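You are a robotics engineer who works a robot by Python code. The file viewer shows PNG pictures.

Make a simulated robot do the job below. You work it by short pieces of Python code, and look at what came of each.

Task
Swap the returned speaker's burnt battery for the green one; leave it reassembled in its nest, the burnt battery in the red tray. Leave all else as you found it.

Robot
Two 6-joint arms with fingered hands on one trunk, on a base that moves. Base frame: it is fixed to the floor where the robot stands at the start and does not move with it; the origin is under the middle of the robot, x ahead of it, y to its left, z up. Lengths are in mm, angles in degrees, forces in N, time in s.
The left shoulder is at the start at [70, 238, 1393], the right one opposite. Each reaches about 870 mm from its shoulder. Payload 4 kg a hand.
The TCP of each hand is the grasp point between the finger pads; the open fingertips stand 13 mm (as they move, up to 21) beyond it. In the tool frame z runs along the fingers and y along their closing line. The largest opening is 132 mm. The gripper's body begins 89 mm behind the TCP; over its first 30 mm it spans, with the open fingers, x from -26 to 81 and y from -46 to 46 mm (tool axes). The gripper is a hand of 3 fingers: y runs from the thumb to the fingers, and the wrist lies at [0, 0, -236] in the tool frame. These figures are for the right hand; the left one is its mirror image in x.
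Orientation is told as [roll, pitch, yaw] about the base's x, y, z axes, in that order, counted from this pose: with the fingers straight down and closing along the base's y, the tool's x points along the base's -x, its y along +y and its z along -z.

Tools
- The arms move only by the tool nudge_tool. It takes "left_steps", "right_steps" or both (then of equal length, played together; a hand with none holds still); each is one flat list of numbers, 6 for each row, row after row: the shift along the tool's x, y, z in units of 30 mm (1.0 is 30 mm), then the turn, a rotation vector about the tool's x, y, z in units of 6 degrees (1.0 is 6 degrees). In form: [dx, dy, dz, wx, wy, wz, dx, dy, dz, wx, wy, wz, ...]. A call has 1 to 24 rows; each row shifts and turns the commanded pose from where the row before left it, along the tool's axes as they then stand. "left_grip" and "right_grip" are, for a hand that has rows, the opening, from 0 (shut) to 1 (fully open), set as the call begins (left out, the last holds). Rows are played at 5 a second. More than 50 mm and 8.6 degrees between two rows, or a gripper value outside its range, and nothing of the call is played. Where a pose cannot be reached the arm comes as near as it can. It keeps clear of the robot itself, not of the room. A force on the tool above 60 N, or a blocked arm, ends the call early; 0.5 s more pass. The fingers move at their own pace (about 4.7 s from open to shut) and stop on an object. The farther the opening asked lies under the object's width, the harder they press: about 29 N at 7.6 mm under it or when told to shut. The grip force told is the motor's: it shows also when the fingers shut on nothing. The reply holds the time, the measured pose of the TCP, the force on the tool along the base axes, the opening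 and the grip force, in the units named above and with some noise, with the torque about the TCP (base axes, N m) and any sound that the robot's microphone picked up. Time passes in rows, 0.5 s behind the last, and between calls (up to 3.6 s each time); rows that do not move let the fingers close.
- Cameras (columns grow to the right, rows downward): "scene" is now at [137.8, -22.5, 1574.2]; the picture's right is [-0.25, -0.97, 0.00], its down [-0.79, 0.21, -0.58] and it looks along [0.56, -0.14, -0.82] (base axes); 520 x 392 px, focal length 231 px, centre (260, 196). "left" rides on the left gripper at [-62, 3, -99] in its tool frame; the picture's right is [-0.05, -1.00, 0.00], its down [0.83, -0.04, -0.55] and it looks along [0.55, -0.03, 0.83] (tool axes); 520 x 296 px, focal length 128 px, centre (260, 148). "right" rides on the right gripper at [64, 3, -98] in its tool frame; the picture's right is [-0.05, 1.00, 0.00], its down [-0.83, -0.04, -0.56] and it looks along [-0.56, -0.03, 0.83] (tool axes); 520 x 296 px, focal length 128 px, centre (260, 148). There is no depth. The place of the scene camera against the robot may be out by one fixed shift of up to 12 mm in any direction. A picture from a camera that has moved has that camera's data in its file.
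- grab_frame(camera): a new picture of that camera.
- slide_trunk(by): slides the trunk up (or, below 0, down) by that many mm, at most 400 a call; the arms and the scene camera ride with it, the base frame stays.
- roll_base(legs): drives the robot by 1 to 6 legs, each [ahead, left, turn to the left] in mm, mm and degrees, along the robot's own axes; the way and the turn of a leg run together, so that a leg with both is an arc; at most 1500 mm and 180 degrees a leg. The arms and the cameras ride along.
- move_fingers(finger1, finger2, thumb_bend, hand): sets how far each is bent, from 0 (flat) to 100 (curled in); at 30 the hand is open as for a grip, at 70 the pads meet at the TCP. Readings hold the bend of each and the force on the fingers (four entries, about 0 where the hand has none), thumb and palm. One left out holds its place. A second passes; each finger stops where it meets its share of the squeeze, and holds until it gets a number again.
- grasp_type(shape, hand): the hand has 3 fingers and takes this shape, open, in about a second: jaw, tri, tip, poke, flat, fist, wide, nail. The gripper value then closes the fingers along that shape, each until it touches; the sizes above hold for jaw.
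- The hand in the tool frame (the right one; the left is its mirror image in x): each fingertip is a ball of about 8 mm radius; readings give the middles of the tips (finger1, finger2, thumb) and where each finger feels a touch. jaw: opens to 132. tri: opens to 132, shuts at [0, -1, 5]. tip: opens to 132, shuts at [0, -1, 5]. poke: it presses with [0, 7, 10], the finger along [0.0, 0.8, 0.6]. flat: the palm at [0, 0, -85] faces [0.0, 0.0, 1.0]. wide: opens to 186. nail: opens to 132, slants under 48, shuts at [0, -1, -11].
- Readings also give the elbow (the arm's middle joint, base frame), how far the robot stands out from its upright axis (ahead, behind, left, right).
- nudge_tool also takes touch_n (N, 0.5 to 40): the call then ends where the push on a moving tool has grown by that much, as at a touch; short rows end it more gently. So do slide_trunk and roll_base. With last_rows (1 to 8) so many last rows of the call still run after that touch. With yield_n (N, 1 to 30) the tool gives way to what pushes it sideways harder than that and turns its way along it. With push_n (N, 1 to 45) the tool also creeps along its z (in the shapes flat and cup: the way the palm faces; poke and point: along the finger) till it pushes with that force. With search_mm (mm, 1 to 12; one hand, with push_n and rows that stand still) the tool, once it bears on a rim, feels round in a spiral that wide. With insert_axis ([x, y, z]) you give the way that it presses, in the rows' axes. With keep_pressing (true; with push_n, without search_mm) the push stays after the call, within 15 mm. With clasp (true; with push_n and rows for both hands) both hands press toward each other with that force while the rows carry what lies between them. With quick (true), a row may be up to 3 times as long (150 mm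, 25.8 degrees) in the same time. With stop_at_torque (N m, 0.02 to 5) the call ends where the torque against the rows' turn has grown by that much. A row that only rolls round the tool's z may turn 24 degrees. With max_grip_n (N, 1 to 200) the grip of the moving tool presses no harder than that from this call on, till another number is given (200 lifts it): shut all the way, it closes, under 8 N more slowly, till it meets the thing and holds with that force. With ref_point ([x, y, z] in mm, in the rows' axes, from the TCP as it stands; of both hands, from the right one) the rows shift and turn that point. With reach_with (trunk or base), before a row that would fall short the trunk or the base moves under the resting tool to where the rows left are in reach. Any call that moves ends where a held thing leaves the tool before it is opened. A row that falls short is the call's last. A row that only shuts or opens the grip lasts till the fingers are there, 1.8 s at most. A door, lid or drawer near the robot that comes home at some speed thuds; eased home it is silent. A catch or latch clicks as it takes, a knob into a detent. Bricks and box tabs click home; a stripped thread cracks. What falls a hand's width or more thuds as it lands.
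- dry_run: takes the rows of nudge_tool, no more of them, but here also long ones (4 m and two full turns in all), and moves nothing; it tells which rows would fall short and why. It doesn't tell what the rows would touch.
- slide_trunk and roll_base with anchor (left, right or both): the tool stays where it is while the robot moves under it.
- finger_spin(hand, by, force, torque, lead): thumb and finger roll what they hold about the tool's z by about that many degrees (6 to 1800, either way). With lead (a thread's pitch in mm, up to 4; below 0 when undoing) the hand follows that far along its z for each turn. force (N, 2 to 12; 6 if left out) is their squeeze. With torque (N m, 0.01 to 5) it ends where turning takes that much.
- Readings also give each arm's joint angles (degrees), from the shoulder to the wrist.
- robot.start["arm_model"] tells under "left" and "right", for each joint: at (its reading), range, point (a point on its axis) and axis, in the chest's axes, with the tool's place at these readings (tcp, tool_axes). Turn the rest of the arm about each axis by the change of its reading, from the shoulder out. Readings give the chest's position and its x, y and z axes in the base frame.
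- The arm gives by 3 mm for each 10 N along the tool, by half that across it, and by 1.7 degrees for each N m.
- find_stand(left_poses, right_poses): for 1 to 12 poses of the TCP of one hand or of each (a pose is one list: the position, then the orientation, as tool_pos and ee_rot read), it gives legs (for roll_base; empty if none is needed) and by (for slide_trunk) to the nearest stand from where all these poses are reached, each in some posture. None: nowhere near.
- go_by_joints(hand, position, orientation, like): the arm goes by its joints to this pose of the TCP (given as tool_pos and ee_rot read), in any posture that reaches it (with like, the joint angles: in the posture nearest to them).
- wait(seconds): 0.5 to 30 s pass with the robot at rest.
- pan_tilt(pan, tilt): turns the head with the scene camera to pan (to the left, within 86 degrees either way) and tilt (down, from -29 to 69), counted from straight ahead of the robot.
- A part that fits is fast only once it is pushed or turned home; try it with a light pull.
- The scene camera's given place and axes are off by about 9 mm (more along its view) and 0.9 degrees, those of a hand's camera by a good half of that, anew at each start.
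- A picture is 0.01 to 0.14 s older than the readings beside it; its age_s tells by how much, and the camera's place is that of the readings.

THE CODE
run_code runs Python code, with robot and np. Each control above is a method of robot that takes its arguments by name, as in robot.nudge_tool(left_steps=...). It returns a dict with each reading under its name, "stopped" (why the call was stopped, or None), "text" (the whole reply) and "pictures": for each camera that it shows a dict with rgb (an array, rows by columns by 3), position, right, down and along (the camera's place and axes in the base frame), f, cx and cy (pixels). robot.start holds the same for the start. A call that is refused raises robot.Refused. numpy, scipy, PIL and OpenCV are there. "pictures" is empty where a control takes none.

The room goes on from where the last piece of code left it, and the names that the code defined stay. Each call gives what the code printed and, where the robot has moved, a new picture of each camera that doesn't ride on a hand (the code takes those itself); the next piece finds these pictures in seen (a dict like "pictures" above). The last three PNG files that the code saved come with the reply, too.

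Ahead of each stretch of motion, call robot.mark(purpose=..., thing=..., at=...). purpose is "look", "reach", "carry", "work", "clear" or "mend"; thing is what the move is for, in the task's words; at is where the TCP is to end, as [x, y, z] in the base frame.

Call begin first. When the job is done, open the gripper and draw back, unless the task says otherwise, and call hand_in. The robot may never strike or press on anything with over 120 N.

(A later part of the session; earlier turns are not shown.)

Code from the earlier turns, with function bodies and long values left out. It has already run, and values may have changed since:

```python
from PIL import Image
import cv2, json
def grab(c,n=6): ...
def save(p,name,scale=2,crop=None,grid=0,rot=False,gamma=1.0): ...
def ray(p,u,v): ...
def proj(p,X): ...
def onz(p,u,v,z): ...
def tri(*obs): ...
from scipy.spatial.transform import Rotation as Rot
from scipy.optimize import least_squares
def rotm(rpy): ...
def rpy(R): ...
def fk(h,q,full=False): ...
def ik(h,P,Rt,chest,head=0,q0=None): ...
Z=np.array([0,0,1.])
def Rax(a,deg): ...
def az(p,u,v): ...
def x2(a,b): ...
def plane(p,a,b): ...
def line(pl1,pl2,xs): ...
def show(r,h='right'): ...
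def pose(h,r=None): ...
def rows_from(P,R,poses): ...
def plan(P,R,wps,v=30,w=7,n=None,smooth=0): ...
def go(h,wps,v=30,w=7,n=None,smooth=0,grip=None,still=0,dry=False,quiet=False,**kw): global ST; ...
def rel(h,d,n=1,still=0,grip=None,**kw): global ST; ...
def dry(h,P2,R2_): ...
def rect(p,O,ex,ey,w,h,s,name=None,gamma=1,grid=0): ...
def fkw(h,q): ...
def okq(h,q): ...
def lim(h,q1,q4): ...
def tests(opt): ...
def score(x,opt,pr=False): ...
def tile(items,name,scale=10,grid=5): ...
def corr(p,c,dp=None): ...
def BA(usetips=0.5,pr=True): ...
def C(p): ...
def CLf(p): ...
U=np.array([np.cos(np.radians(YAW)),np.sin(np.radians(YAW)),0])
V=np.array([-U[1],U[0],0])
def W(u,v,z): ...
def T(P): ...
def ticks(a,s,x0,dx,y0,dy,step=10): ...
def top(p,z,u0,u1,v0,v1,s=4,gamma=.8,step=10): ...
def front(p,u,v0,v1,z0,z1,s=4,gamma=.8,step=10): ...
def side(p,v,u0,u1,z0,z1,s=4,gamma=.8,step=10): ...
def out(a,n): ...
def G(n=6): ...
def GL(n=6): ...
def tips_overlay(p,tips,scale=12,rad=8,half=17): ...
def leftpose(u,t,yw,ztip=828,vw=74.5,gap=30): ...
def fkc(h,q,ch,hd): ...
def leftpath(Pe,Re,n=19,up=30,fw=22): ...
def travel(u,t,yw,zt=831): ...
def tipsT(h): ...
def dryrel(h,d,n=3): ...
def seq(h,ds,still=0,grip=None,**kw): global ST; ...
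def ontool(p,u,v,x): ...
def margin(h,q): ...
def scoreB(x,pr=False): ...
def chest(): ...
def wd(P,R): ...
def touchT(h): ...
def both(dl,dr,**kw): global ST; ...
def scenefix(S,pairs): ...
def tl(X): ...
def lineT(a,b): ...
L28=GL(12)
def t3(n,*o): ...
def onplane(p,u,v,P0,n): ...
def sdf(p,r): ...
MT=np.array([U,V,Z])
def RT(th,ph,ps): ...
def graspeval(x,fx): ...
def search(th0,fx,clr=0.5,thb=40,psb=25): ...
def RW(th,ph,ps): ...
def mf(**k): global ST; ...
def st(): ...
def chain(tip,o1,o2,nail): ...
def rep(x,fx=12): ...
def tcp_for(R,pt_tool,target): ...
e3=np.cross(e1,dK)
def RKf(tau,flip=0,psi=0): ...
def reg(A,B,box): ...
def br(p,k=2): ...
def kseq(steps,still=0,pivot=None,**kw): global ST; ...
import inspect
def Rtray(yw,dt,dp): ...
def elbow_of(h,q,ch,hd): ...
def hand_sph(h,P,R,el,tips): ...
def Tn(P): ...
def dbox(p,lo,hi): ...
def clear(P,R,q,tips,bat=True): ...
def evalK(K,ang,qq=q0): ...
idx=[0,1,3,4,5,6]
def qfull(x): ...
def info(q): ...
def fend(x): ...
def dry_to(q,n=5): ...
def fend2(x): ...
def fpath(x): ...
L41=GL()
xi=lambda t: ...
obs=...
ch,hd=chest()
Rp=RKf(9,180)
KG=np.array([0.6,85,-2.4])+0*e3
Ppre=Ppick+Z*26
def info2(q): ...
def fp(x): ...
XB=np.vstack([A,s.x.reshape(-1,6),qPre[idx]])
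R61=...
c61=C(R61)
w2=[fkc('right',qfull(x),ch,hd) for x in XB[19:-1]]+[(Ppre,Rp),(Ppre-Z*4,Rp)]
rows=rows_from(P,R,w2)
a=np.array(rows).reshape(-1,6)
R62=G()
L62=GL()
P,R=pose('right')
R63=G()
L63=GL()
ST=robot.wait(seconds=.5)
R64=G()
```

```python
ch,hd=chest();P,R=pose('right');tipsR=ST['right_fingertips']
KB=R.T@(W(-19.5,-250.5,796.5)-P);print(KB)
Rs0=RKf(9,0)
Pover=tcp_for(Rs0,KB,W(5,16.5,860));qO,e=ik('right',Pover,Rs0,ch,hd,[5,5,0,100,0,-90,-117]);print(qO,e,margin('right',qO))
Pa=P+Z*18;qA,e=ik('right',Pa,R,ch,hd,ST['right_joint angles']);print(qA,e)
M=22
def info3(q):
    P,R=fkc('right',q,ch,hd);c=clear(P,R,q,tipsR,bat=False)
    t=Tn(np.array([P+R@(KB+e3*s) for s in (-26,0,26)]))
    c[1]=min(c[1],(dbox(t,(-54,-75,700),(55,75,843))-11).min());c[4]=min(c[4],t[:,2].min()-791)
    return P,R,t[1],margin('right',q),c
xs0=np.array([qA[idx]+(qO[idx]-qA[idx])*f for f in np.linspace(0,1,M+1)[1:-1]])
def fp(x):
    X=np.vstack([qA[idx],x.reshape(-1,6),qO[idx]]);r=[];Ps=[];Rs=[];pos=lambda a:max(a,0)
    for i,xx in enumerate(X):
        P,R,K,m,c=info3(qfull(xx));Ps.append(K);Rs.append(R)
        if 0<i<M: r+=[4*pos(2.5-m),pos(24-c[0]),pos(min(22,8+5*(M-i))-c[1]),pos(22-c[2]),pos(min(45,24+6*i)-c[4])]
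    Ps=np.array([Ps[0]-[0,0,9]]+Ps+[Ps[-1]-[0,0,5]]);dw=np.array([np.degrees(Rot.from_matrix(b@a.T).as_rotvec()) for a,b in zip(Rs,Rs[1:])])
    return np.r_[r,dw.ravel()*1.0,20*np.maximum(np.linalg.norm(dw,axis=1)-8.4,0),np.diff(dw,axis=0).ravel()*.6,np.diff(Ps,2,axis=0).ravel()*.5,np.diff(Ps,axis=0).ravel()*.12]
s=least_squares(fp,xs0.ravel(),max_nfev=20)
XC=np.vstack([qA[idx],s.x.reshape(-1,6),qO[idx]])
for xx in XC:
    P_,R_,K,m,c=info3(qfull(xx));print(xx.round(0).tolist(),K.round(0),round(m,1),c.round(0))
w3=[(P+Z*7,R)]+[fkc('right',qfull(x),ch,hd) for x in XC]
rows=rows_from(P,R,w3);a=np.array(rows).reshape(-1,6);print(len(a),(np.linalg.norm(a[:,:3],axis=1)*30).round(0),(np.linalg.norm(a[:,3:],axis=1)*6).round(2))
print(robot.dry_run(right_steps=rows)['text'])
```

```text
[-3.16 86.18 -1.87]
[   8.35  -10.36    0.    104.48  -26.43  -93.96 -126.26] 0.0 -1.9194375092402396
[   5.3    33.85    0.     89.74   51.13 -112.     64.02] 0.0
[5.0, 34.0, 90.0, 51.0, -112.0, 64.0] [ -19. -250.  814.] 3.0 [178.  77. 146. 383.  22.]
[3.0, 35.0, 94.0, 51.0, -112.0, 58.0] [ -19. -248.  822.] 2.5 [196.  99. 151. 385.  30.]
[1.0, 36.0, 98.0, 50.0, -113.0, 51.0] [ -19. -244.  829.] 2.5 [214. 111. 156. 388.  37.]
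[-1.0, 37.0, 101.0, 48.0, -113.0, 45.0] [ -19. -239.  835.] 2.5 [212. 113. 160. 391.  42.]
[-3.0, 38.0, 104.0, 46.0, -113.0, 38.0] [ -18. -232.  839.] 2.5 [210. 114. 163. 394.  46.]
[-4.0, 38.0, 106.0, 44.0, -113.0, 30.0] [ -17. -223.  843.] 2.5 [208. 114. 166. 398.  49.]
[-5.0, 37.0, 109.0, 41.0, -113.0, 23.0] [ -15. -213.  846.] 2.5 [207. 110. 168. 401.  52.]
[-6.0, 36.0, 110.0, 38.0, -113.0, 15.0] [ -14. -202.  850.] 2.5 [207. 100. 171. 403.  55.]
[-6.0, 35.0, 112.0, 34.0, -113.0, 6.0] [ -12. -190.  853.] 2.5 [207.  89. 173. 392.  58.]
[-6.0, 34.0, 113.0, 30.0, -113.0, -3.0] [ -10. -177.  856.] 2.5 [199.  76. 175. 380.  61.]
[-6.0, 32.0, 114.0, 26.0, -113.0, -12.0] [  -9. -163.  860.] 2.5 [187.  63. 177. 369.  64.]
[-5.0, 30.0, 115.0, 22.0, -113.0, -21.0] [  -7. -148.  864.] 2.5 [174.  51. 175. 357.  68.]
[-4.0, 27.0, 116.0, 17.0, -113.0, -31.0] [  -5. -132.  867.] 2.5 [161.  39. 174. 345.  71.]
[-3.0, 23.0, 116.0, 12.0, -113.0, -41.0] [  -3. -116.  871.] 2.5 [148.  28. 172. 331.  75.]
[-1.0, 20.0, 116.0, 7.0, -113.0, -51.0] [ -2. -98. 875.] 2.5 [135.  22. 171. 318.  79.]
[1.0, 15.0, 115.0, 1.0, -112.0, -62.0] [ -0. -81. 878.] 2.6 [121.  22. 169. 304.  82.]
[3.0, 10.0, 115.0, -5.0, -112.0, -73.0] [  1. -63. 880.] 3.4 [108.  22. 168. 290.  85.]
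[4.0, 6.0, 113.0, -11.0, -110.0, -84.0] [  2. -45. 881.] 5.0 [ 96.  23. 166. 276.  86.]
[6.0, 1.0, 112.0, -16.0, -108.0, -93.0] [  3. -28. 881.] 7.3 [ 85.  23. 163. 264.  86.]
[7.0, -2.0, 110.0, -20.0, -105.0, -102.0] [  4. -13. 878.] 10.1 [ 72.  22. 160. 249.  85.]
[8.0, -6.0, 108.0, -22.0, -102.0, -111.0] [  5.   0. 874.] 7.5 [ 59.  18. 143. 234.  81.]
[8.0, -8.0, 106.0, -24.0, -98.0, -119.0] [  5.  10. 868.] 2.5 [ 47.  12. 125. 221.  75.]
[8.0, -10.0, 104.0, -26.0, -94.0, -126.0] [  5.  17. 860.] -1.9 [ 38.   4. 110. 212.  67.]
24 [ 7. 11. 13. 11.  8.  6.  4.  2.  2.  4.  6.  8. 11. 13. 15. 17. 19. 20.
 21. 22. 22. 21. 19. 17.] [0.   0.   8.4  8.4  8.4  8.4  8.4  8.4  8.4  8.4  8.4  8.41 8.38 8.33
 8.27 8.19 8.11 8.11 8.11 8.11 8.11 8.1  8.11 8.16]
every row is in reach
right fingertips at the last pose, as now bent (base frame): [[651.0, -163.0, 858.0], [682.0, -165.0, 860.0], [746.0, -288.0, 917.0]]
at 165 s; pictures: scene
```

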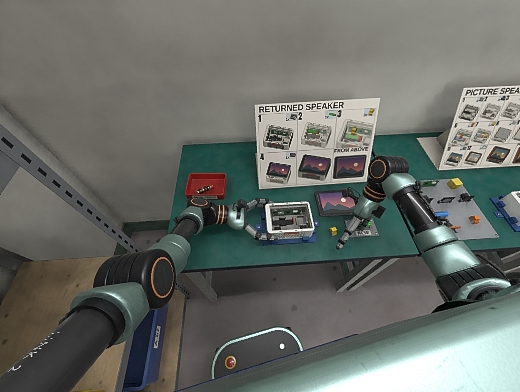

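```python
for psi in (0,2,5):
    Rs=RKf(9,0,psi);print(psi,ik('right',tcp_for(Rs,KB,W(5,16.5,815)),Rs,ch,hd,qO))
Rs=RKf(9,0,5);Pover=tcp_for(Rs,KB,W(5,17,858));qO,e=ik('right',Pover,Rs,ch,hd,qO);print(qO,e,margin('right',qO))
s=least_squares(fp,XC[1:-1].ravel(),max_nfev=15)
XC=np.vstack([qA[idx],s.x.reshape(-1,6),qO[idx]])
print(np.array([info3(qfull(xx))[4] for xx in XC])[:,[0,1,4]].T.round(0))
w3=[(P+Z*7,R)]+[fkc('right',qfull(x),ch,hd) for x in XC]
rows=rows_from(P,R,w3);d=robot.dry_run(right_steps=rows)['text'];print(d)
if 'every row' in d:
    robot.mark(purpose='carry',thing='green battery',at=[float(x) for x in tcp_for(RKf(9),KB,W(5,16.5,814))])
    ST=robot.nudge_tool(right_steps=rows);show(ST,'right');print(ST['right_fingertips'],ST['right_joint angles'])
    P,R=pose('right');print('K',T(P+R@KB))
    R65=G();L65=GL();save(R65,'r.png',5,crop=(250,20,490,200),grid=10);save(L65,'l.png',7,crop=(190,0,330,145),grid=10)
```

```text
0 (array([   6.45,   -9.24,    0.  ,   98.53,  -25.24,  -86.88, -122.94]), 0.0)
2 (array([   6.16,   -7.68,    0.  ,   99.  ,  -21.83,  -86.93, -122.25]), 0.0)
5 (array([   5.71,   -5.31,    0.  ,   99.54,  -16.69,  -86.8 , -121.1 ]), 0.0)
[   7.55   -6.04    0.    105.27  -17.46  -94.04 -123.29] 0.0 6.716285324379655
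[[178. 196. 213. 211. 208. 206. 205. 205. 205. 194. 180. 167. 153. 140.
  126. 114. 102.  91.  81.  71.  58.  46.  37.]
 [ 77.  99. 111. 112. 113. 113. 107.  97.  84.  71.  58.  45.  33.  25.
   22.  22.  23.  24.  24.  22.  18.  11.   2.]
 [ 22.  30.  37.  42.  46.  50.  54.  57.  61.  64.  67.  70.  73.  77.
   80.  83.  86.  87.  87.  85.  81.  74.  65.]]
every row is in reach
right fingertips at the last pose, as now bent (base frame): [[651.0, -162.0, 856.0], [682.0, -165.0, 858.0], [745.0, -292.0, 905.0]]
t 170.5 stop None | pos [707.7, -230.1, 883.8] rot [-19.4, -10.0, 34.8] F [-0.7, -0.3, -0.8] T [-0.03, 0.01, -0.01] gap 151.7 gf 14.5 ff [14.6, 14.7, 0.0, 0.0, 0.0, 0.0]
     left_touch : [[-12.1, 52.2, 5.7], [12.3, 52.0, 5.3], [-0.3, -56.0, 0.3]]
     right_touch : [[6.9, 87.4, -3.1], [-6.8, 79.9, 3.3], None]
     right joints allow a turn about the tool's z of : [290.0, -40.0]
[[12.3, 91.6, -3.7], [-12.1, 73.2, 4.9], [-0.2, -74.8, 4.0]] [7.0, -6.3, 0.0, 106.2, -18.0, -94.1, -123.4]
K [  5.68  16.45 857.89]
at 171 s; pictures: scene, r.png, l.png
```

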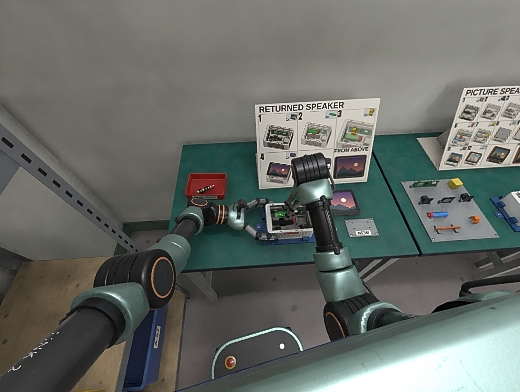

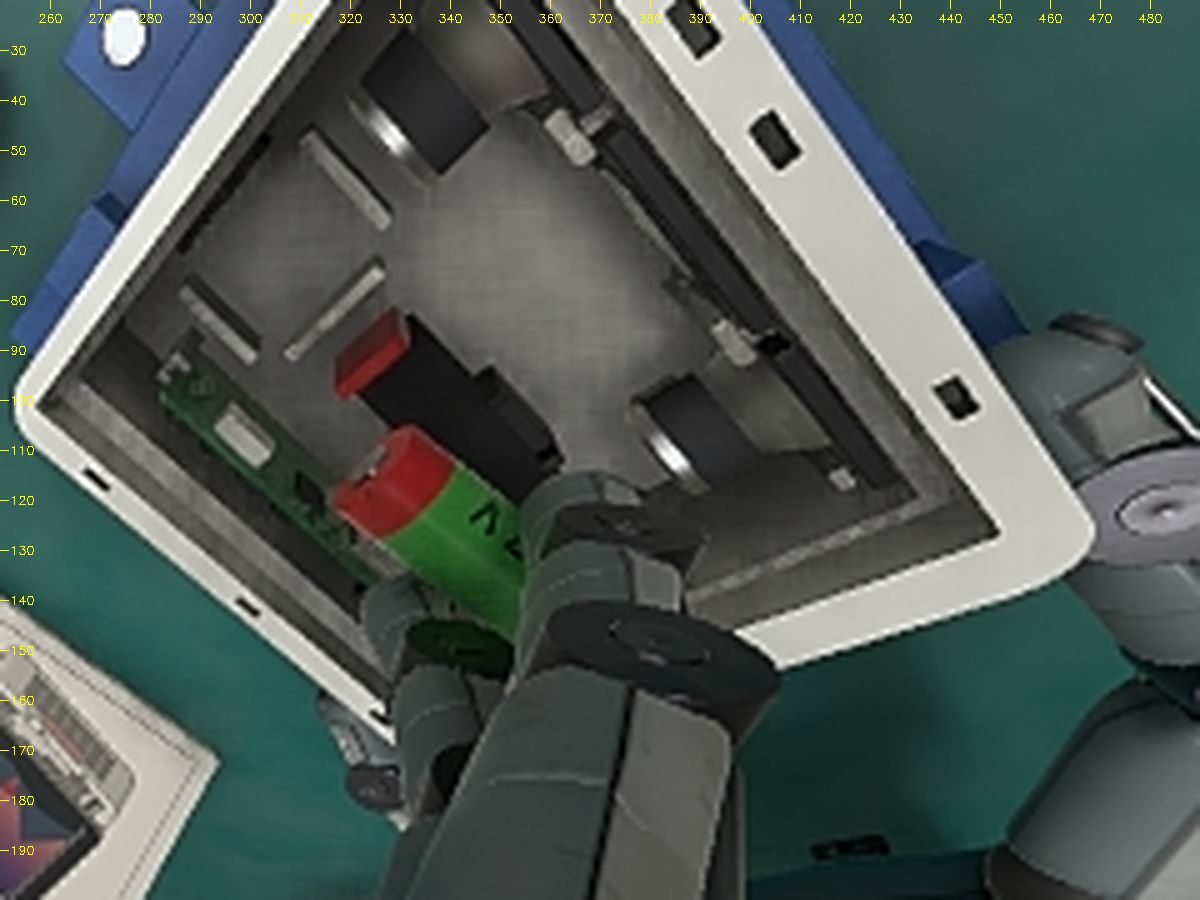

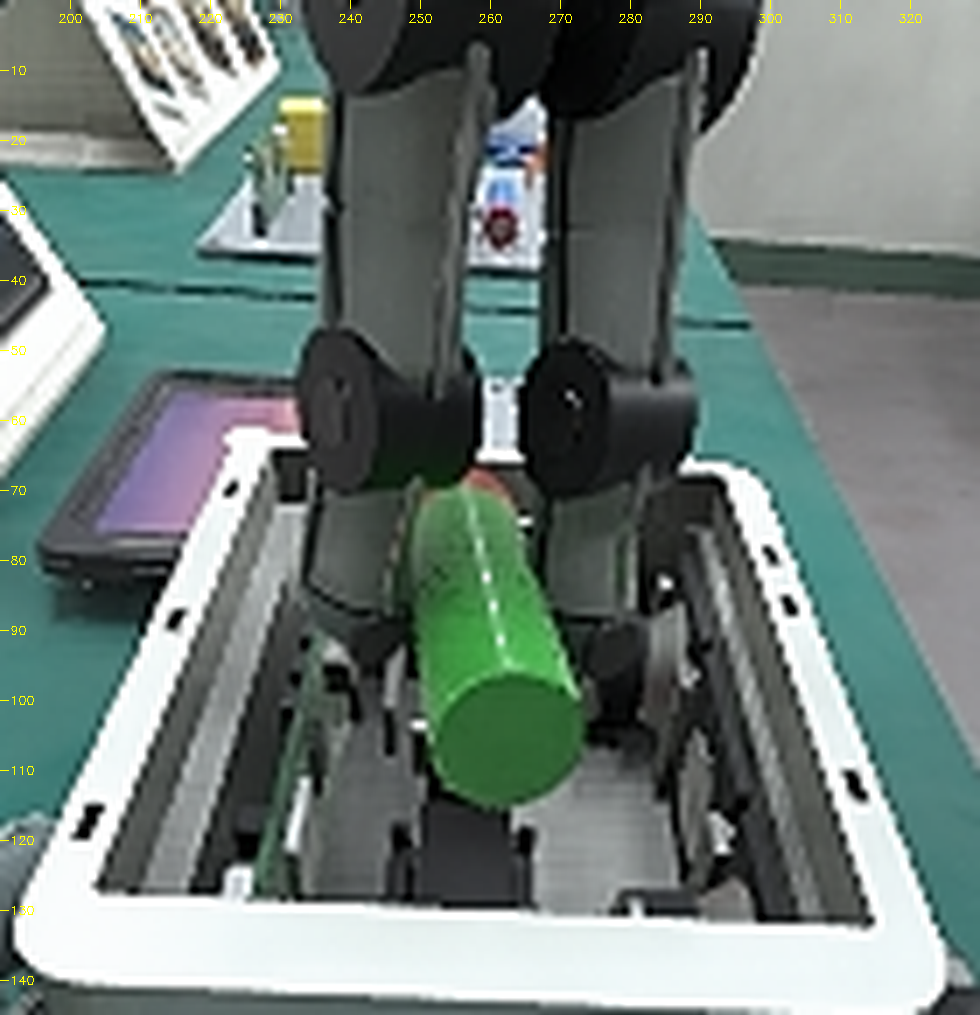

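```python
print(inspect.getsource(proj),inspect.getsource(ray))
def circ(c,d,r,n=72):
    a=np.cross(d,Z);a/=np.linalg.norm(a);b_=np.cross(a,d);t=np.linspace(0,2*np.pi,n+1)
    return c+r*(np.outer(np.cos(t),a)+np.outer(np.sin(t),b_))
def projN(c,X):
    D=np.atleast_2d(X)-np.array(c['position']);z=D@np.array(c['along'])
    return np.c_[c['cx']+c['f']*(D@np.array(c['right']))/z,c['cy']+c['f']*(D@np.array(c['down']))/z]
def sil(c,cen,d,r,L):
    w=np.array(c['position'])-cen;w-=d*(w@d);D=np.linalg.norm(w);w/=D;s=np.cross(d,w);ca=r/D;sa=np.sqrt(1-ca*ca)
    return [np.array([cen+r*(ca*w+sg*sa*s)+d*t for t in (-L/2,L/2)]) for sg in (1,-1)]
def bat_curves(c,cen,d,r=9,L=65,band=9.5):
    return {'red':circ(cen-d*L/2,d,r),'band':circ(cen-d*(L/2-band),d,r),'far':circ(cen+d*L/2,d,r),'s0':sil(c,cen,d,r,L)[0],'s1':sil(c,cen,d,r,L)[1]}
def overlay(p,c,curves,crop,s,gamma=.8,col=(255,255,0)):
    a=(255*(np.asarray(p['rgb'],float)/255)**gamma).round().astype(np.uint8)[crop[1]:crop[3],crop[0]:crop[2]]
    im=np.array(Image.fromarray(a).resize((a.shape[1]*s,a.shape[0]*s),Image.LANCZOS))
    for X in curves:
        q=(projN(c,X)-crop[:2])*s;cv2.polylines(im,[np.round(q*16).astype(np.int32)],False,col,1,cv2.LINE_AA,4)
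    return im
def hcat(ims):
    H=max(i.shape[0] for i in ims);return np.hstack([np.pad(i,((0,H-i.shape[0]),(0,4),(0,0))) for i in ims])
def dpoly(q,pt):
    a,b_=q[:-1],q[1:];t=np.clip(((pt-a)*(b_-a)).sum(1)/((b_-a)**2).sum(1),0,1);e=pt-(a+t[:,None]*(b_-a));i=np.argmin((e**2).sum(1));n=(b_-a)[i]
    return (e[i,0]*n[1]-e[i,1]*n[0])/np.linalg.norm(n)
def bd(yaw,pit): return Rax(Z,yaw)@Rax(U,pit)@V
cR,cL=C(R65),CLf(L65)
Lp=lambda x,y:np.array([190+x/7,y/7]);Rq=lambda x,y:np.array([250+x/5,20+y/5])
pts=[(cL,'far',Lp(*p)) for p in [(427,745),(583,725),(510,671),(500,808)]]+[(cL,'band',Lp(465,487)),(cL,'red',Lp(468,466)),(cL,'s',Lp(418,640)),(cL,'s',Lp(553,625)),(cL,'s',Lp(532,565)),
   (cR,'red',Rq(403,428)),(cR,'red',Rq(336,494)),(cR,'band',Rq(428,508)),(cR,'s',Rq(455,461)),(cR,'s',Rq(500,497)),(cR,'s',Rq(378,541)),(cR,'s',Rq(450,600))]
def fb(x):
    r=[]
    for c,k,p in pts:
        cv=bat_curves(c,W(*x[:3]),bd(x[3],x[4]),band=x[5])
        r.append(min((dpoly(projN(c,cv[j]),p) for j in ('s0','s1')),key=abs) if k=='s' else dpoly(projN(c,cv[k]),p))
    return r
s=least_squares(fb,[5,16,858,0,5,9.5]);print(s.x,s.fun)
xb=s.x;cen=W(*xb[:3]);d=bd(*xb[3:5])
def boxc(u0,u1,v0,v1,z): return np.array([W(u0,v0,z),W(u1,v0,z),W(u1,v1,z),W(u0,v1,z),W(u0,v0,z)])
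HM=[boxc(-45.5,47,-69.5,59,842.2),boxc(-3,13,-21,-17,813.3),boxc(-8.5,-4.5,6,26,807),boxc(14.5,18.5,6,26,807)]
out(hcat([overlay(R65,cR,list(bat_curves(cR,cen,d,band=xb[5]).values())+HM,(300,70,380,155),9),overlay(L65,cL,list(bat_curves(cL,cen,d,band=xb[5]).values())+HM,(220,55,300,140),9)]),'t.png')
out(overlay(R65,cR,HM,(240,0,480,180),5),'r.png')
```

```text
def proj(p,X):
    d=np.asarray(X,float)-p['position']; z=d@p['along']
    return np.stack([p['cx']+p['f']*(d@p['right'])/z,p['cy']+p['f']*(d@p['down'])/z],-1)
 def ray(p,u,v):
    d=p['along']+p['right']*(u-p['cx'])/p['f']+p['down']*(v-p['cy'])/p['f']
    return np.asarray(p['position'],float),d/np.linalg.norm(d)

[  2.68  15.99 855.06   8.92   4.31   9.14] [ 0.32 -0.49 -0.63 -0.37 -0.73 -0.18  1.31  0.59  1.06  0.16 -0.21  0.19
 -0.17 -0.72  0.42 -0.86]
at 171 s; pictures: t.png, r.png
```

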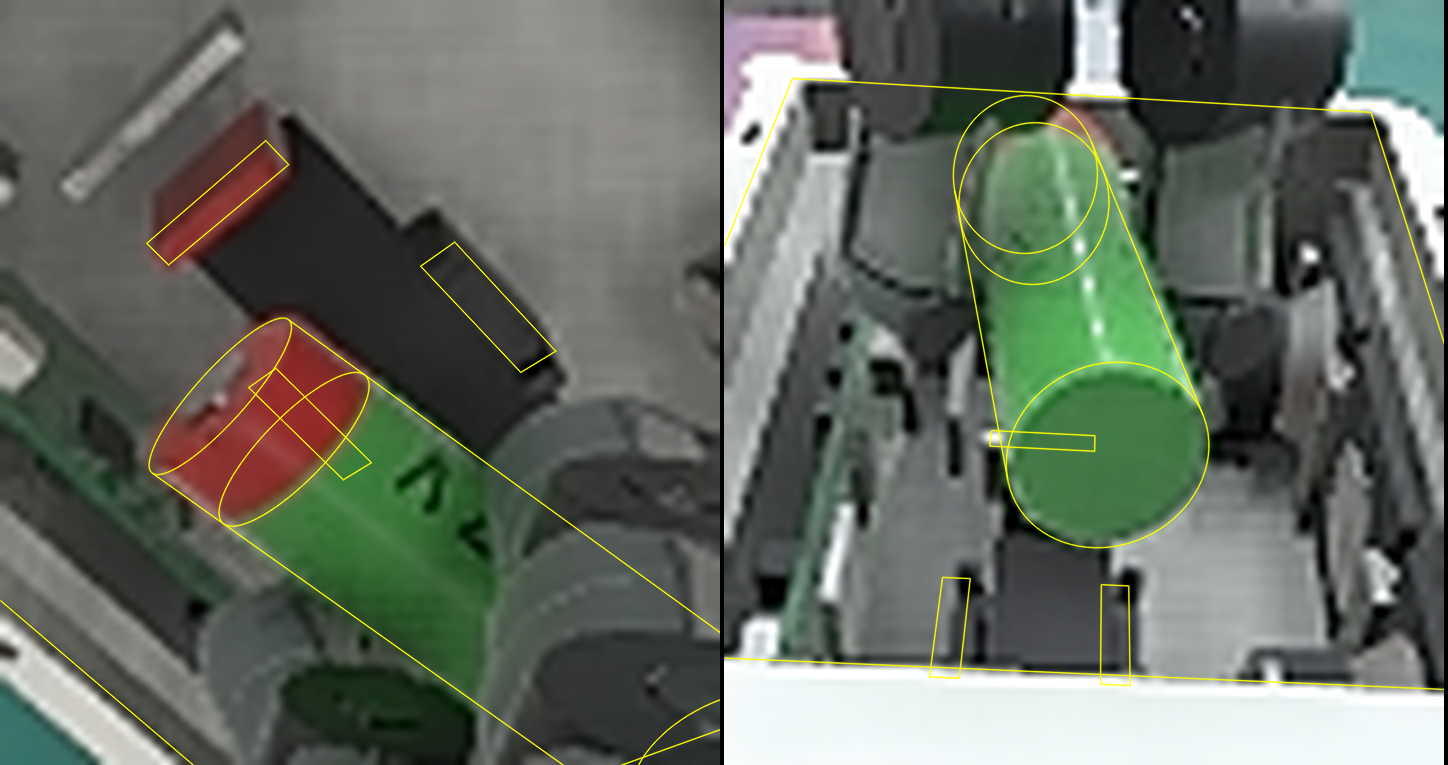

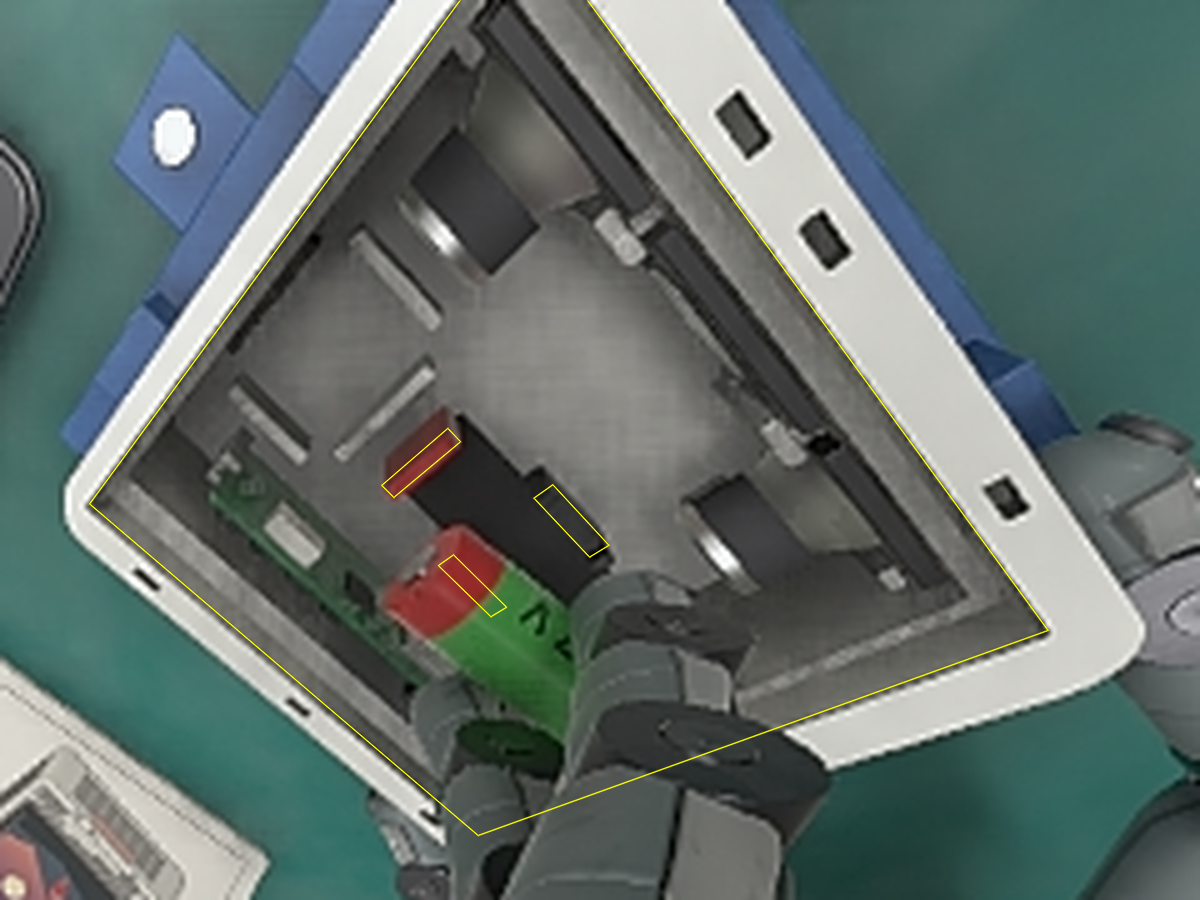

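```python
def shiftc(c,d,w=(0,0,0)):
    c=dict(c);Rm=Rot.from_rotvec(np.radians(w[0]*U+w[1]*V+w[2]*Z)).as_matrix();c['position']=np.array(c['position'])+d[0]*U+d[1]*V+d[2]*Z
    for k in ('right','down','along'):c[k]=Rm@c[k]
    return c
for nm,px,z in [('FL',(228.2,64.2),842.2),('FR',(292.9,68.2),842.2),('NL',(203.6,127.1),842.2),('NR',(315,132.1),842.2),('stopL',(250.2,103.7),813.3),('stopR',(262.8,104.2),813.3),('postL',(245.2,118),807),('postR',(266,118.7),807)]:
    print(nm,T(onz(cL,*px,z)))
for nm,px,z in [('FL',(240+92/5,505/5),842.2),('NR',(240+1048/5,631/5),842.2),('stop in near',(300+293/9,70+167/9),813.3),('stop in far',(300+168/9,70+270/9),813.3),('stop out far',(300+152/9,70+250/9),813.3)]:
    print('R',nm,T(onz(cR,*px,z)))
tile([(L65,(235,95,280,135),14),(L28,(235,95,280,135),14)],'t.png')
```

```text
FL [ 45.79 -67.84 842.2 ]
FR [-46.74 -67.11 842.2 ]
NL [ 45.55  58.71 842.2 ]
NR [-47.82  58.87 842.2 ]
stopL [ 12.11 -18.95 813.3 ]
stopR [ -5.31 -19.24 813.3 ]
postL [ 17.41   3.76 807.  ]
postR [ -9.97   3.24 807.  ]
R FL [ 46.84 -68.81 842.2 ]
R NR [-45.47  59.25 842.2 ]
R stop in near [ -3.15 -16.34 813.3 ]
R stop in far [ 13.45 -16.42 813.3 ]
R stop out far [ 13.12 -19.79 813.3 ]
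at 171 s; pictures: t.png
```

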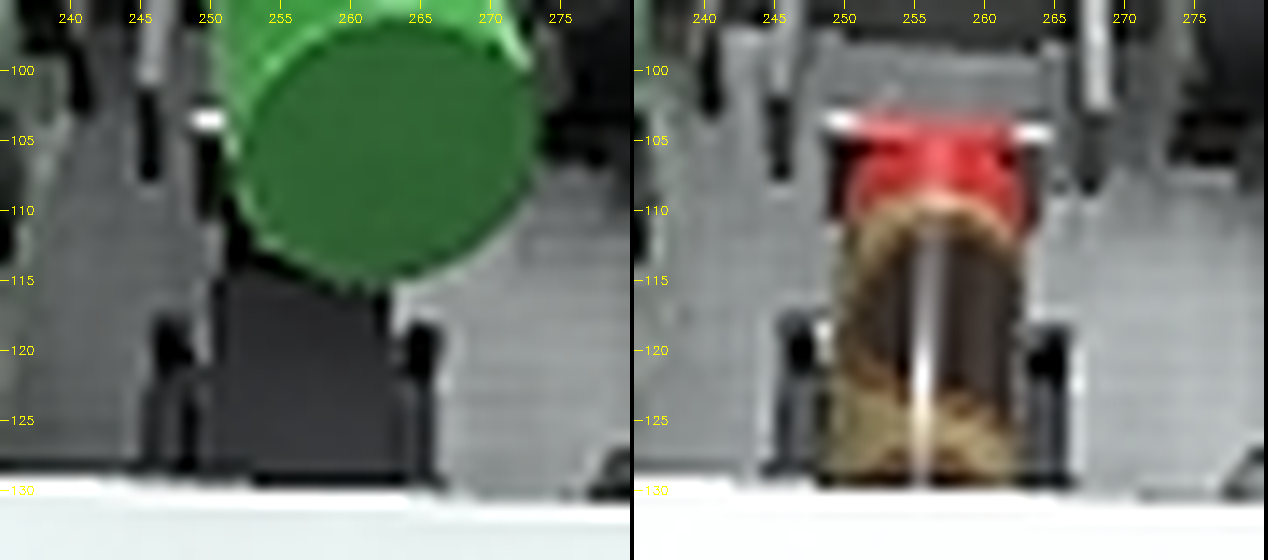

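```python
def CL2(p): return shiftc(CLf(p),(1.5,0,0))
cL=CL2(L65);cLfix=cL
pts=[(cL if i<9 else cR,k,p) for i,(c,k,p) in enumerate(pts)]
def fb(x):
    r=[]
    for c,k,p in pts:
        cv=bat_curves(c,W(*x[:3]),bd(x[3],x[4]),band=x[5],r=x[6])
        r.append(min((dpoly(projN(c,cv[j]),p) for j in ('s0','s1')),key=abs) if k=='s' else dpoly(projN(c,cv[k]),p))
    return r
s=least_squares(fb,[4,16,856,8,5,9.5,9]);print(s.x,s.fun);xb=s.x;cen=W(*xb[:3]);d=bd(*xb[3:5])
print('ends',T(cen-32.5*d),T(cen+32.5*d),'touch',touchT('right'),'tips',tipsT('right'))
out(hcat([overlay(R65,cR,list(bat_curves(cR,cen,d,band=xb[5],r=xb[6]).values()),(305,95,365,155),12),overlay(L65,cL,list(bat_curves(cL,cen,d,band=xb[5],r=xb[6]).values())+HM,(230,60,290,135),11)]),'t.png')
```

```text
[  3.36  16.12 854.94   7.11   4.73   9.17   8.79] [ 0.28 -0.04 -0.4  -0.26 -0.33 -0.11  0.42  0.43  0.43  0.08 -0.15  0.1
 -0.02 -0.12  0.03 -0.6 ]
ends [  7.37 -16.02 852.26] [ -0.65  48.26 857.63] touch [array([ -2.88,  10.99, 856.89]), array([ 13.79,  13.42, 855.78]), None] tips [[  -9.51   10.69  855.14]
 [  22.14   11.65  857.4 ]
 [  98.96 -106.33  904.59]]
at 171 s; pictures: t.png
```

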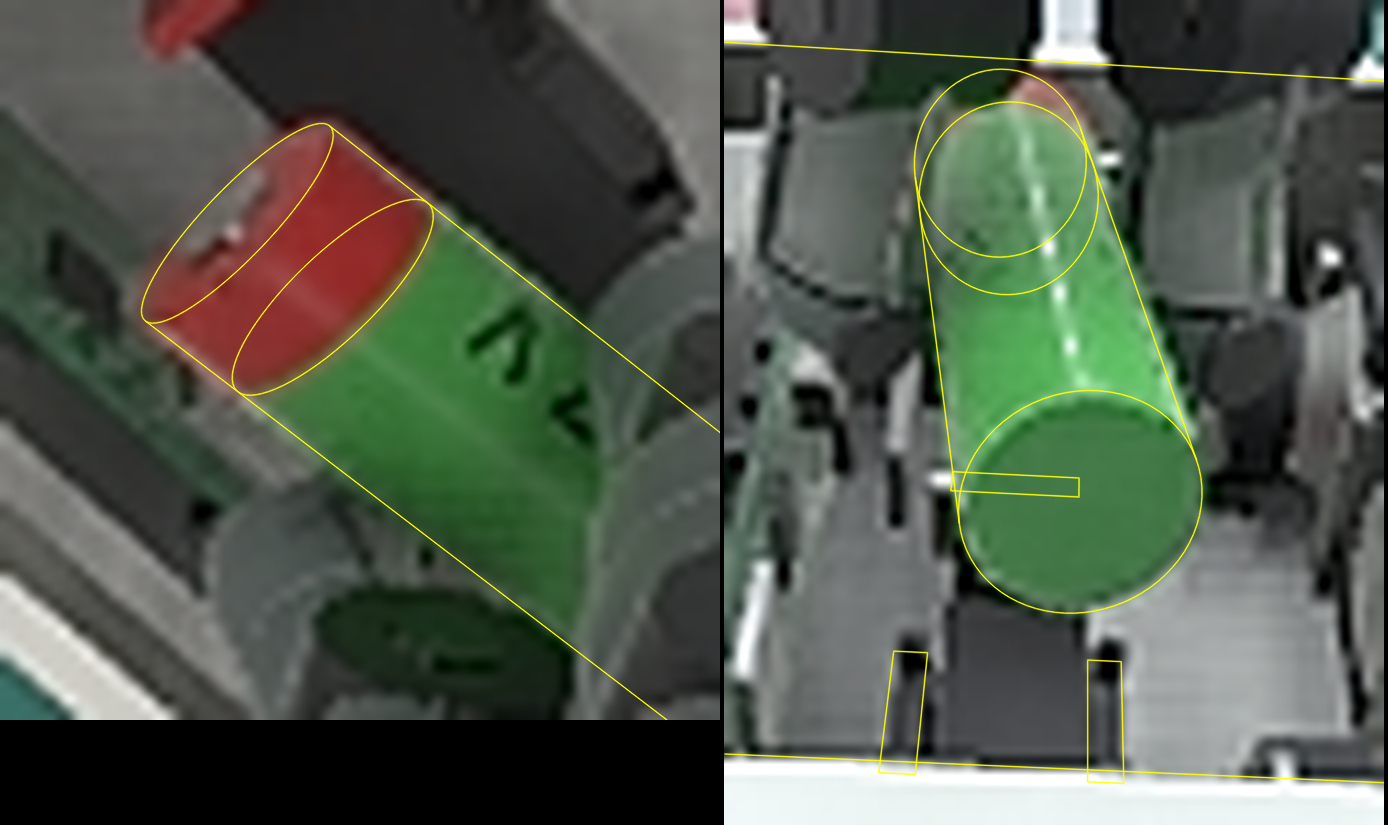

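```python
P,R=R65['tool'];ch,hd=chest()
KB=R.T@(W(3.7,16.1,855)-P);DB=R.T@bd(7.1,4.7);print(KB,DB)
Rlev=Rax(U,-4.7)@Rax(Z,-7.1)@R
def RB(pit=0,yaw=0,roll=0): return Rax(Z,yaw)@Rax(U,pit)@Rax(V,roll)@Rlev
for roll in (0,3,6):
  for pit,z in ((4.5,827),(2,818),(0,816)):
    Rt=RB(pit,0,roll);Pt=tcp_for(Rt,KB,W(5,17,z));q,e=ik('right',Pt,Rt,ch,hd,qO)
    print(roll,pit,q.round(1),round(margin('right',q),1),'tips',[Tn(Pt+Rt@np.array(t))[0].round(1).tolist() for t in ST['right_fingertips'][:2]],clear(Pt,Rt,q,tipsR,False)[0].round(0))
```

```text
[-0.96 88.01  0.19] [-0.57  0.78 -0.26]
0 4.5 [   5.9   -6.6    0.   101.9  -20.5  -90.6 -115.5] 5.5 tips [[-8.8, 13.3, 827.2], [22.8, 10.3, 829.4]] 32.0
0 2 [   5.9   -8.5    0.   100.1  -24.7  -89.  -115.9] 1.8 tips [[-8.8, 13.3, 818.3], [22.8, 10.4, 820.7]] 33.0
0 0 [   6.1  -10.1    0.    99.3  -28.1  -88.6 -116.5] -1.3 tips [[-8.8, 13.3, 816.4], [22.8, 10.5, 818.9]] 34.0
3 4.5 [   8.2   -5.8    0.    99.4  -19.3  -93.4 -115.8] 7.1 tips [[-8.7, 13.2, 827.9], [22.9, 10.4, 828.5]] 32.0
3 2 [   8.2   -7.7    0.    97.6  -23.4  -91.9 -116.2] 3.5 tips [[-8.7, 13.2, 819.0], [22.9, 10.5, 819.8]] 33.0
3 0 [   8.5   -9.1    0.    96.8  -26.8  -91.5 -116.7] 0.5 tips [[-8.7, 13.3, 817.2], [22.9, 10.5, 818.0]] 33.0
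6 4.5 [  10.5   -5.1    0.    96.7  -18.   -95.9 -116.1] 8.6 tips [[-8.7, 13.2, 828.6], [23.0, 10.5, 827.6]] 32.0
6 2 [  10.6   -6.9    0.    94.9  -22.2  -94.5 -116.4] 5.1 tips [[-8.7, 13.2, 819.7], [23.0, 10.5, 818.8]] 33.0
6 0 [  10.8   -8.3    0.    94.1  -25.5  -94.2 -116.9] 2.2 tips [[-8.7, 13.3, 817.9], [23.0, 10.5, 817.1]] 31.0
at 171 s; pictures: none, as the robot has not moved
```

```python
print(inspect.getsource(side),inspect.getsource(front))
cL41=CL2(L41)
def sideL(p,v,u0,u1,z0,z1,s=10,gamma=.7): return ticks(rect(p,W(u1,v,z1),-U,-Z,u1-u0,z1-z0,s,gamma=gamma),s,u1,-1,z1,-1,5)
out(hcat([sideL(cL,12,-30,40,830,895),top(cL41,821,-20,50,-30,35,s=9,gamma=.6,step=5)]),'t.png')
save(R65,'r.png',22,crop=(330,85,370,125),grid=5,gamma=.45)
```

```text
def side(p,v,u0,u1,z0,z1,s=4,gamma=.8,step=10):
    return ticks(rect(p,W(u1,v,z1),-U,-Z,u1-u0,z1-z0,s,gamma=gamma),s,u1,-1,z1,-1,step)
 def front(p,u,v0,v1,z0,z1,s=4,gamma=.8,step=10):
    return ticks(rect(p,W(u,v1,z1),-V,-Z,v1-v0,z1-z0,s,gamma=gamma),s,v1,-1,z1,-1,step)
at 171 s; pictures: t.png, r.png
```

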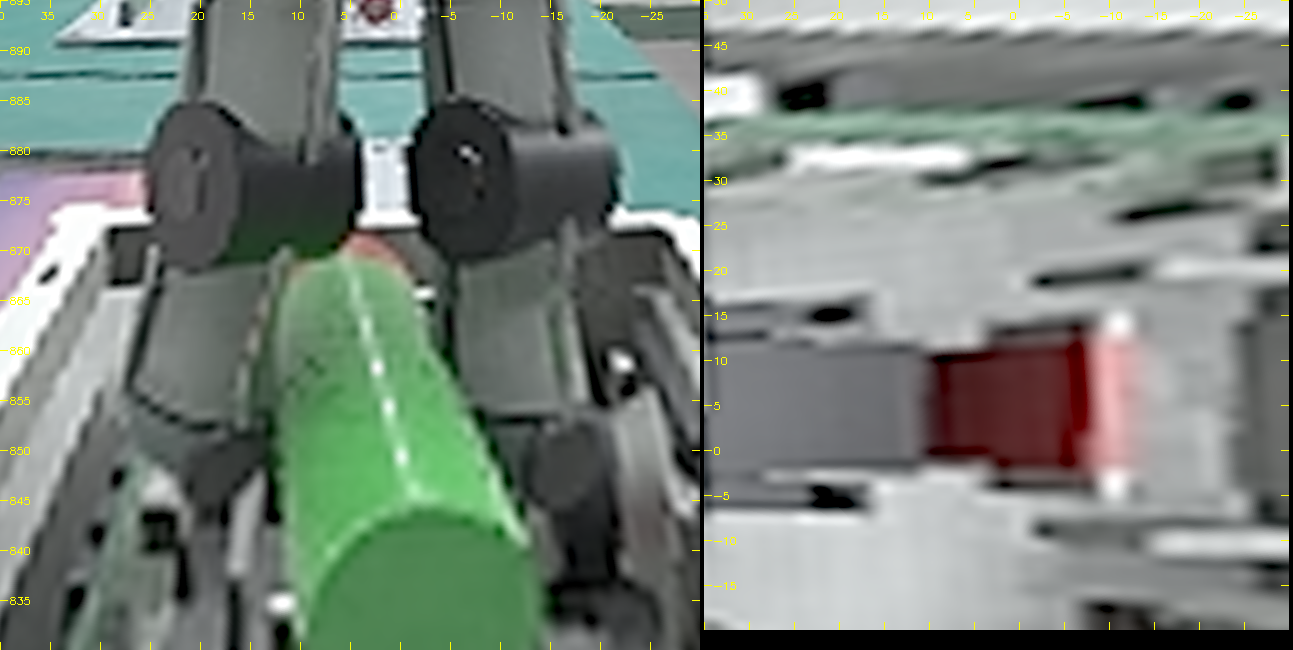

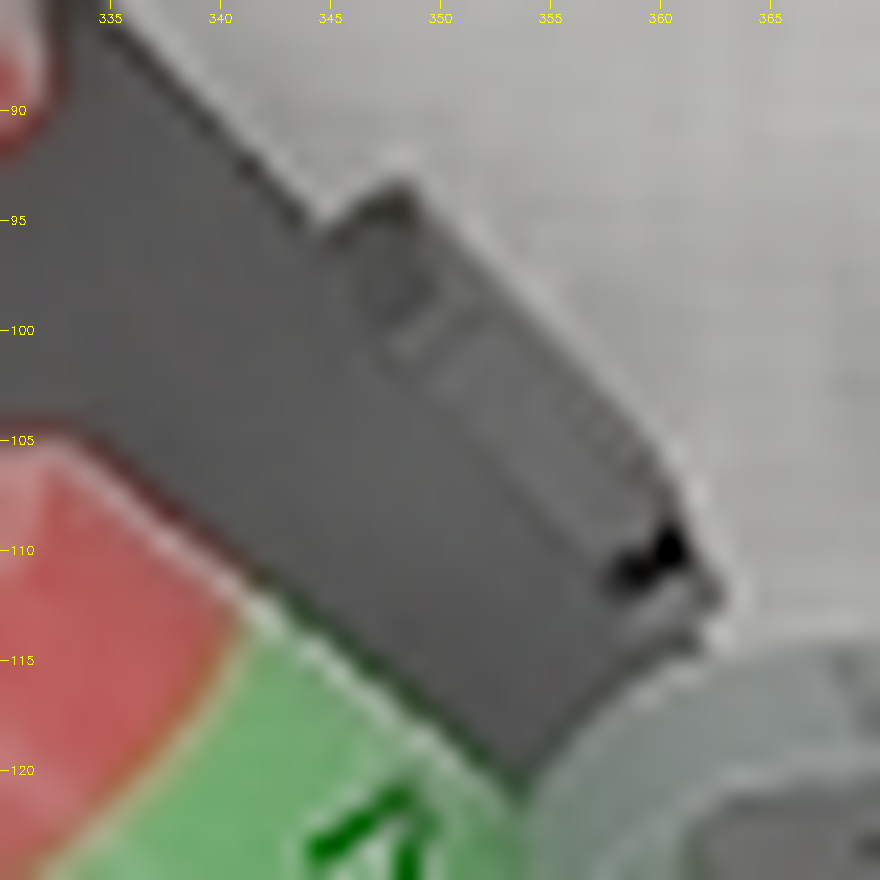

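```python
def bstate():
    P,R=pose('right');c=P+R@KB;d=R@DB;dd=MT@d
    print('t',ST['time'],ST['stopped'],ST.get('heard'),'B',T(c).round(1),'yaw %.1f pit %.1f'%(np.degrees(np.arctan2(-dd[0],dd[1])),np.degrees(np.arcsin(dd[2]))),'F',(MT@np.array(ST.get('right_mean force',ST['right_contact_force']))).round(1),'ff',ST['right_finger forces'][:2],'tips',ST['right_fingertips'][:2],'touch',touchT('right')[:2])
    return c,d
def bview(pr,pl,name='t.png',ov=True):
    P,R=pr['tool'];c=P+R@KB;d=R@DB;cr,cl=C(pr),cLfix
    out(hcat([overlay(pr,cr,(list(bat_curves(cr,c,d,r=8.8,band=9.2).values())+HM) if ov else [],(295,80,375,160),10,.7),overlay(pl,cl,(list(bat_curves(cl,c,d,r=8.8,band=9.2).values())+HM) if ov else [],(222,65,286,145),10,.7)]),name)
Rt=RB(4.5,0,3)
go('right',[(tcp_for(Rt,KB,W(5,18,838)),Rt),(tcp_for(Rt,KB,W(5,18,827)),Rt)],v=6,w=3,still=1,max_grip_n=200,quiet=True)
bstate();R66=G();L66=GL();bview(R66,L66);bview(R66,L66,'r.png',False)
```

```text
t 172.0 None None B [  3.3  17.6 827.7] yaw 0.4 pit 4.7 F [-0.2 -0.5 -0.3] ff [16.8, 16.9] tips [[12.1, 93.1, -4.7], [-12.1, 75.2, 5.1]] touch [array([ -6.61,  15.92, 829.72]), array([ 11.61,  15.92, 827.62])]
at 172 s; pictures: scene, t.png, r.png
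```

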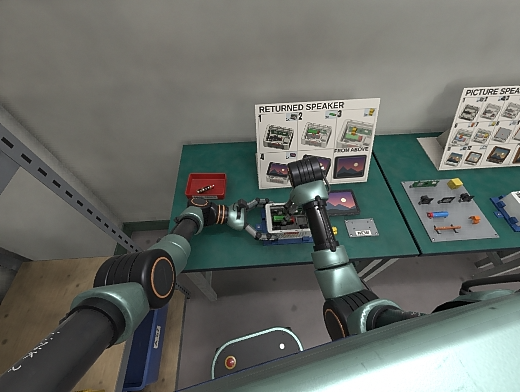

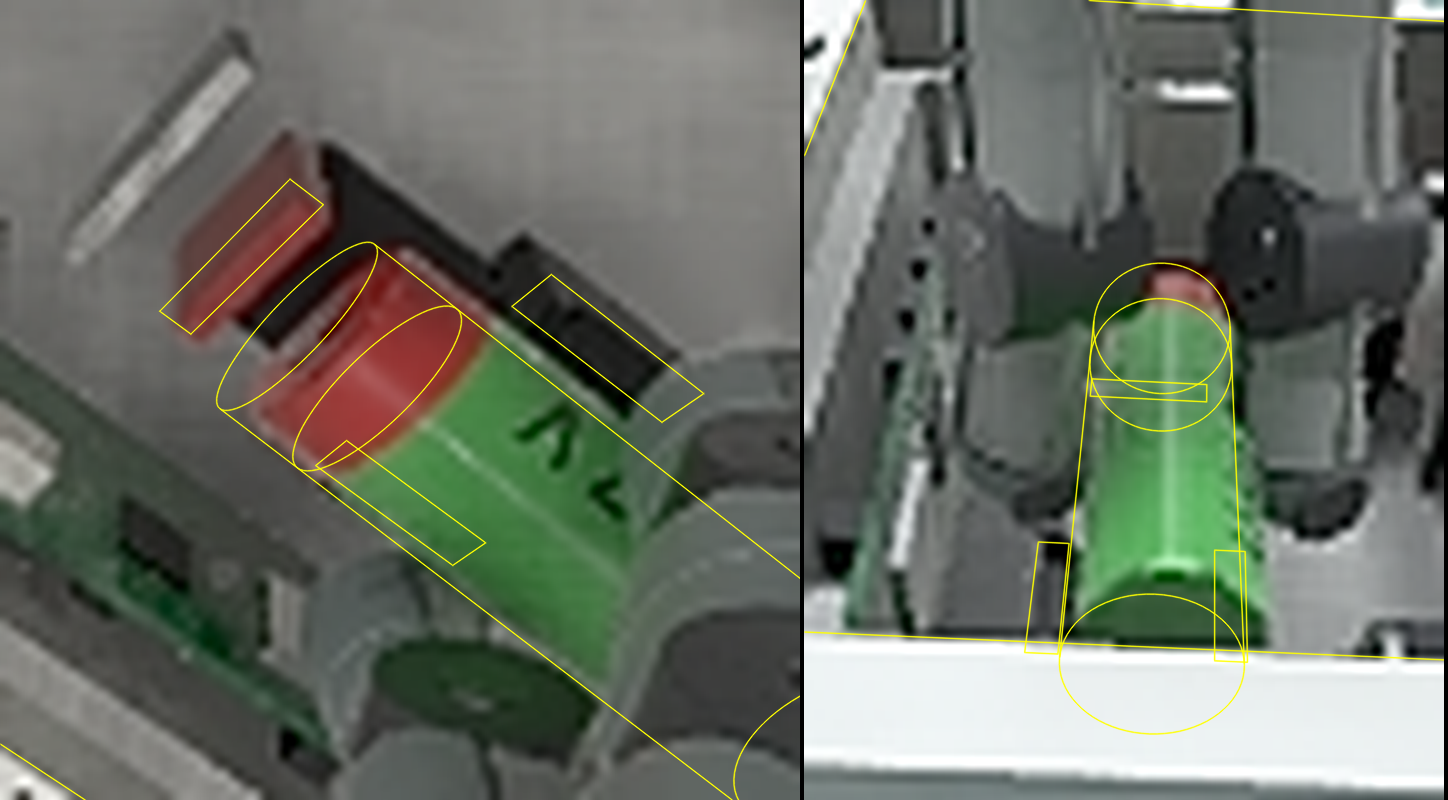

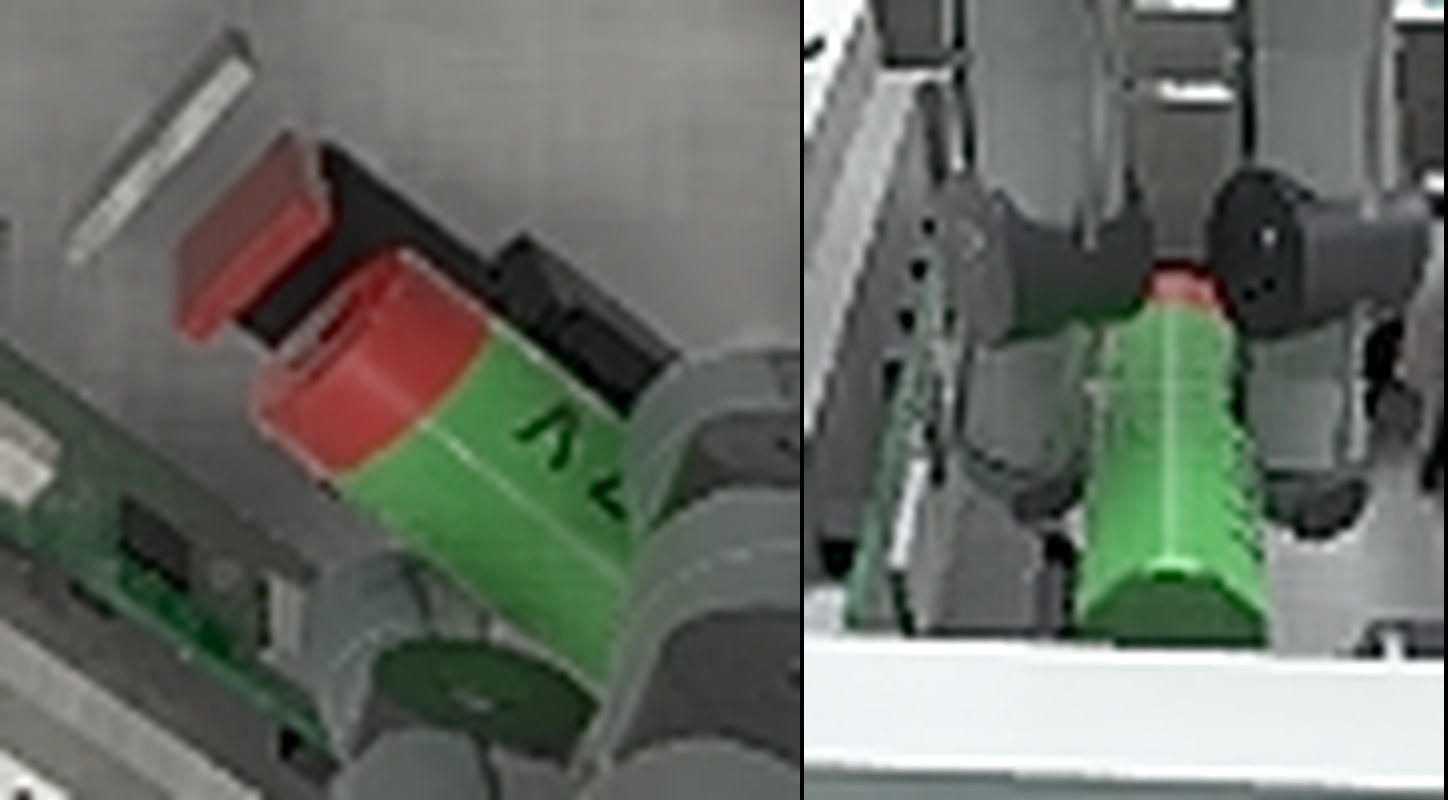

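```python
mf(finger1=17,finger2=28)
bstate();R67=G();L67=GL();bview(R67,L67);bview(R67,L67,'r.png',False)
```

```text
mf {'finger1': 17, 'finger2': 28} None bend [13.0, 31.0, 22.0] tips [[12.4, 91.4, -3.8], [-12.5, 72.3, 6.0], [-0.2, -74.8, 4.0]] ff [5.0, 4.8, 0.0, 0.1, 0.0, 0.0] F [0.09, 0.2, -0.47] None
   tcp [ 47.51 -53.9  854.1 ] touch [array([ -4.34,  13.98, 829.02]), array([ 13.94,  13.15, 827.93]), None] tips [[-10.4, 13.4, 828.9], [22.3, 10.3, 828.4], [87.0, -114.8, 872.7]]
t 173.3 None None B [  3.3  17.5 827.8] yaw 0.4 pit 4.7 F [ 0.1  0.2 -0.5] ff [5.0, 4.8] tips [[12.4, 91.4, -3.8], [-12.5, 72.3, 6.0]] touch [array([ -4.34,  13.98, 829.02]), array([ 13.94,  13.15, 827.93])]
at 173 s; pictures: scene, t.png, r.png
```

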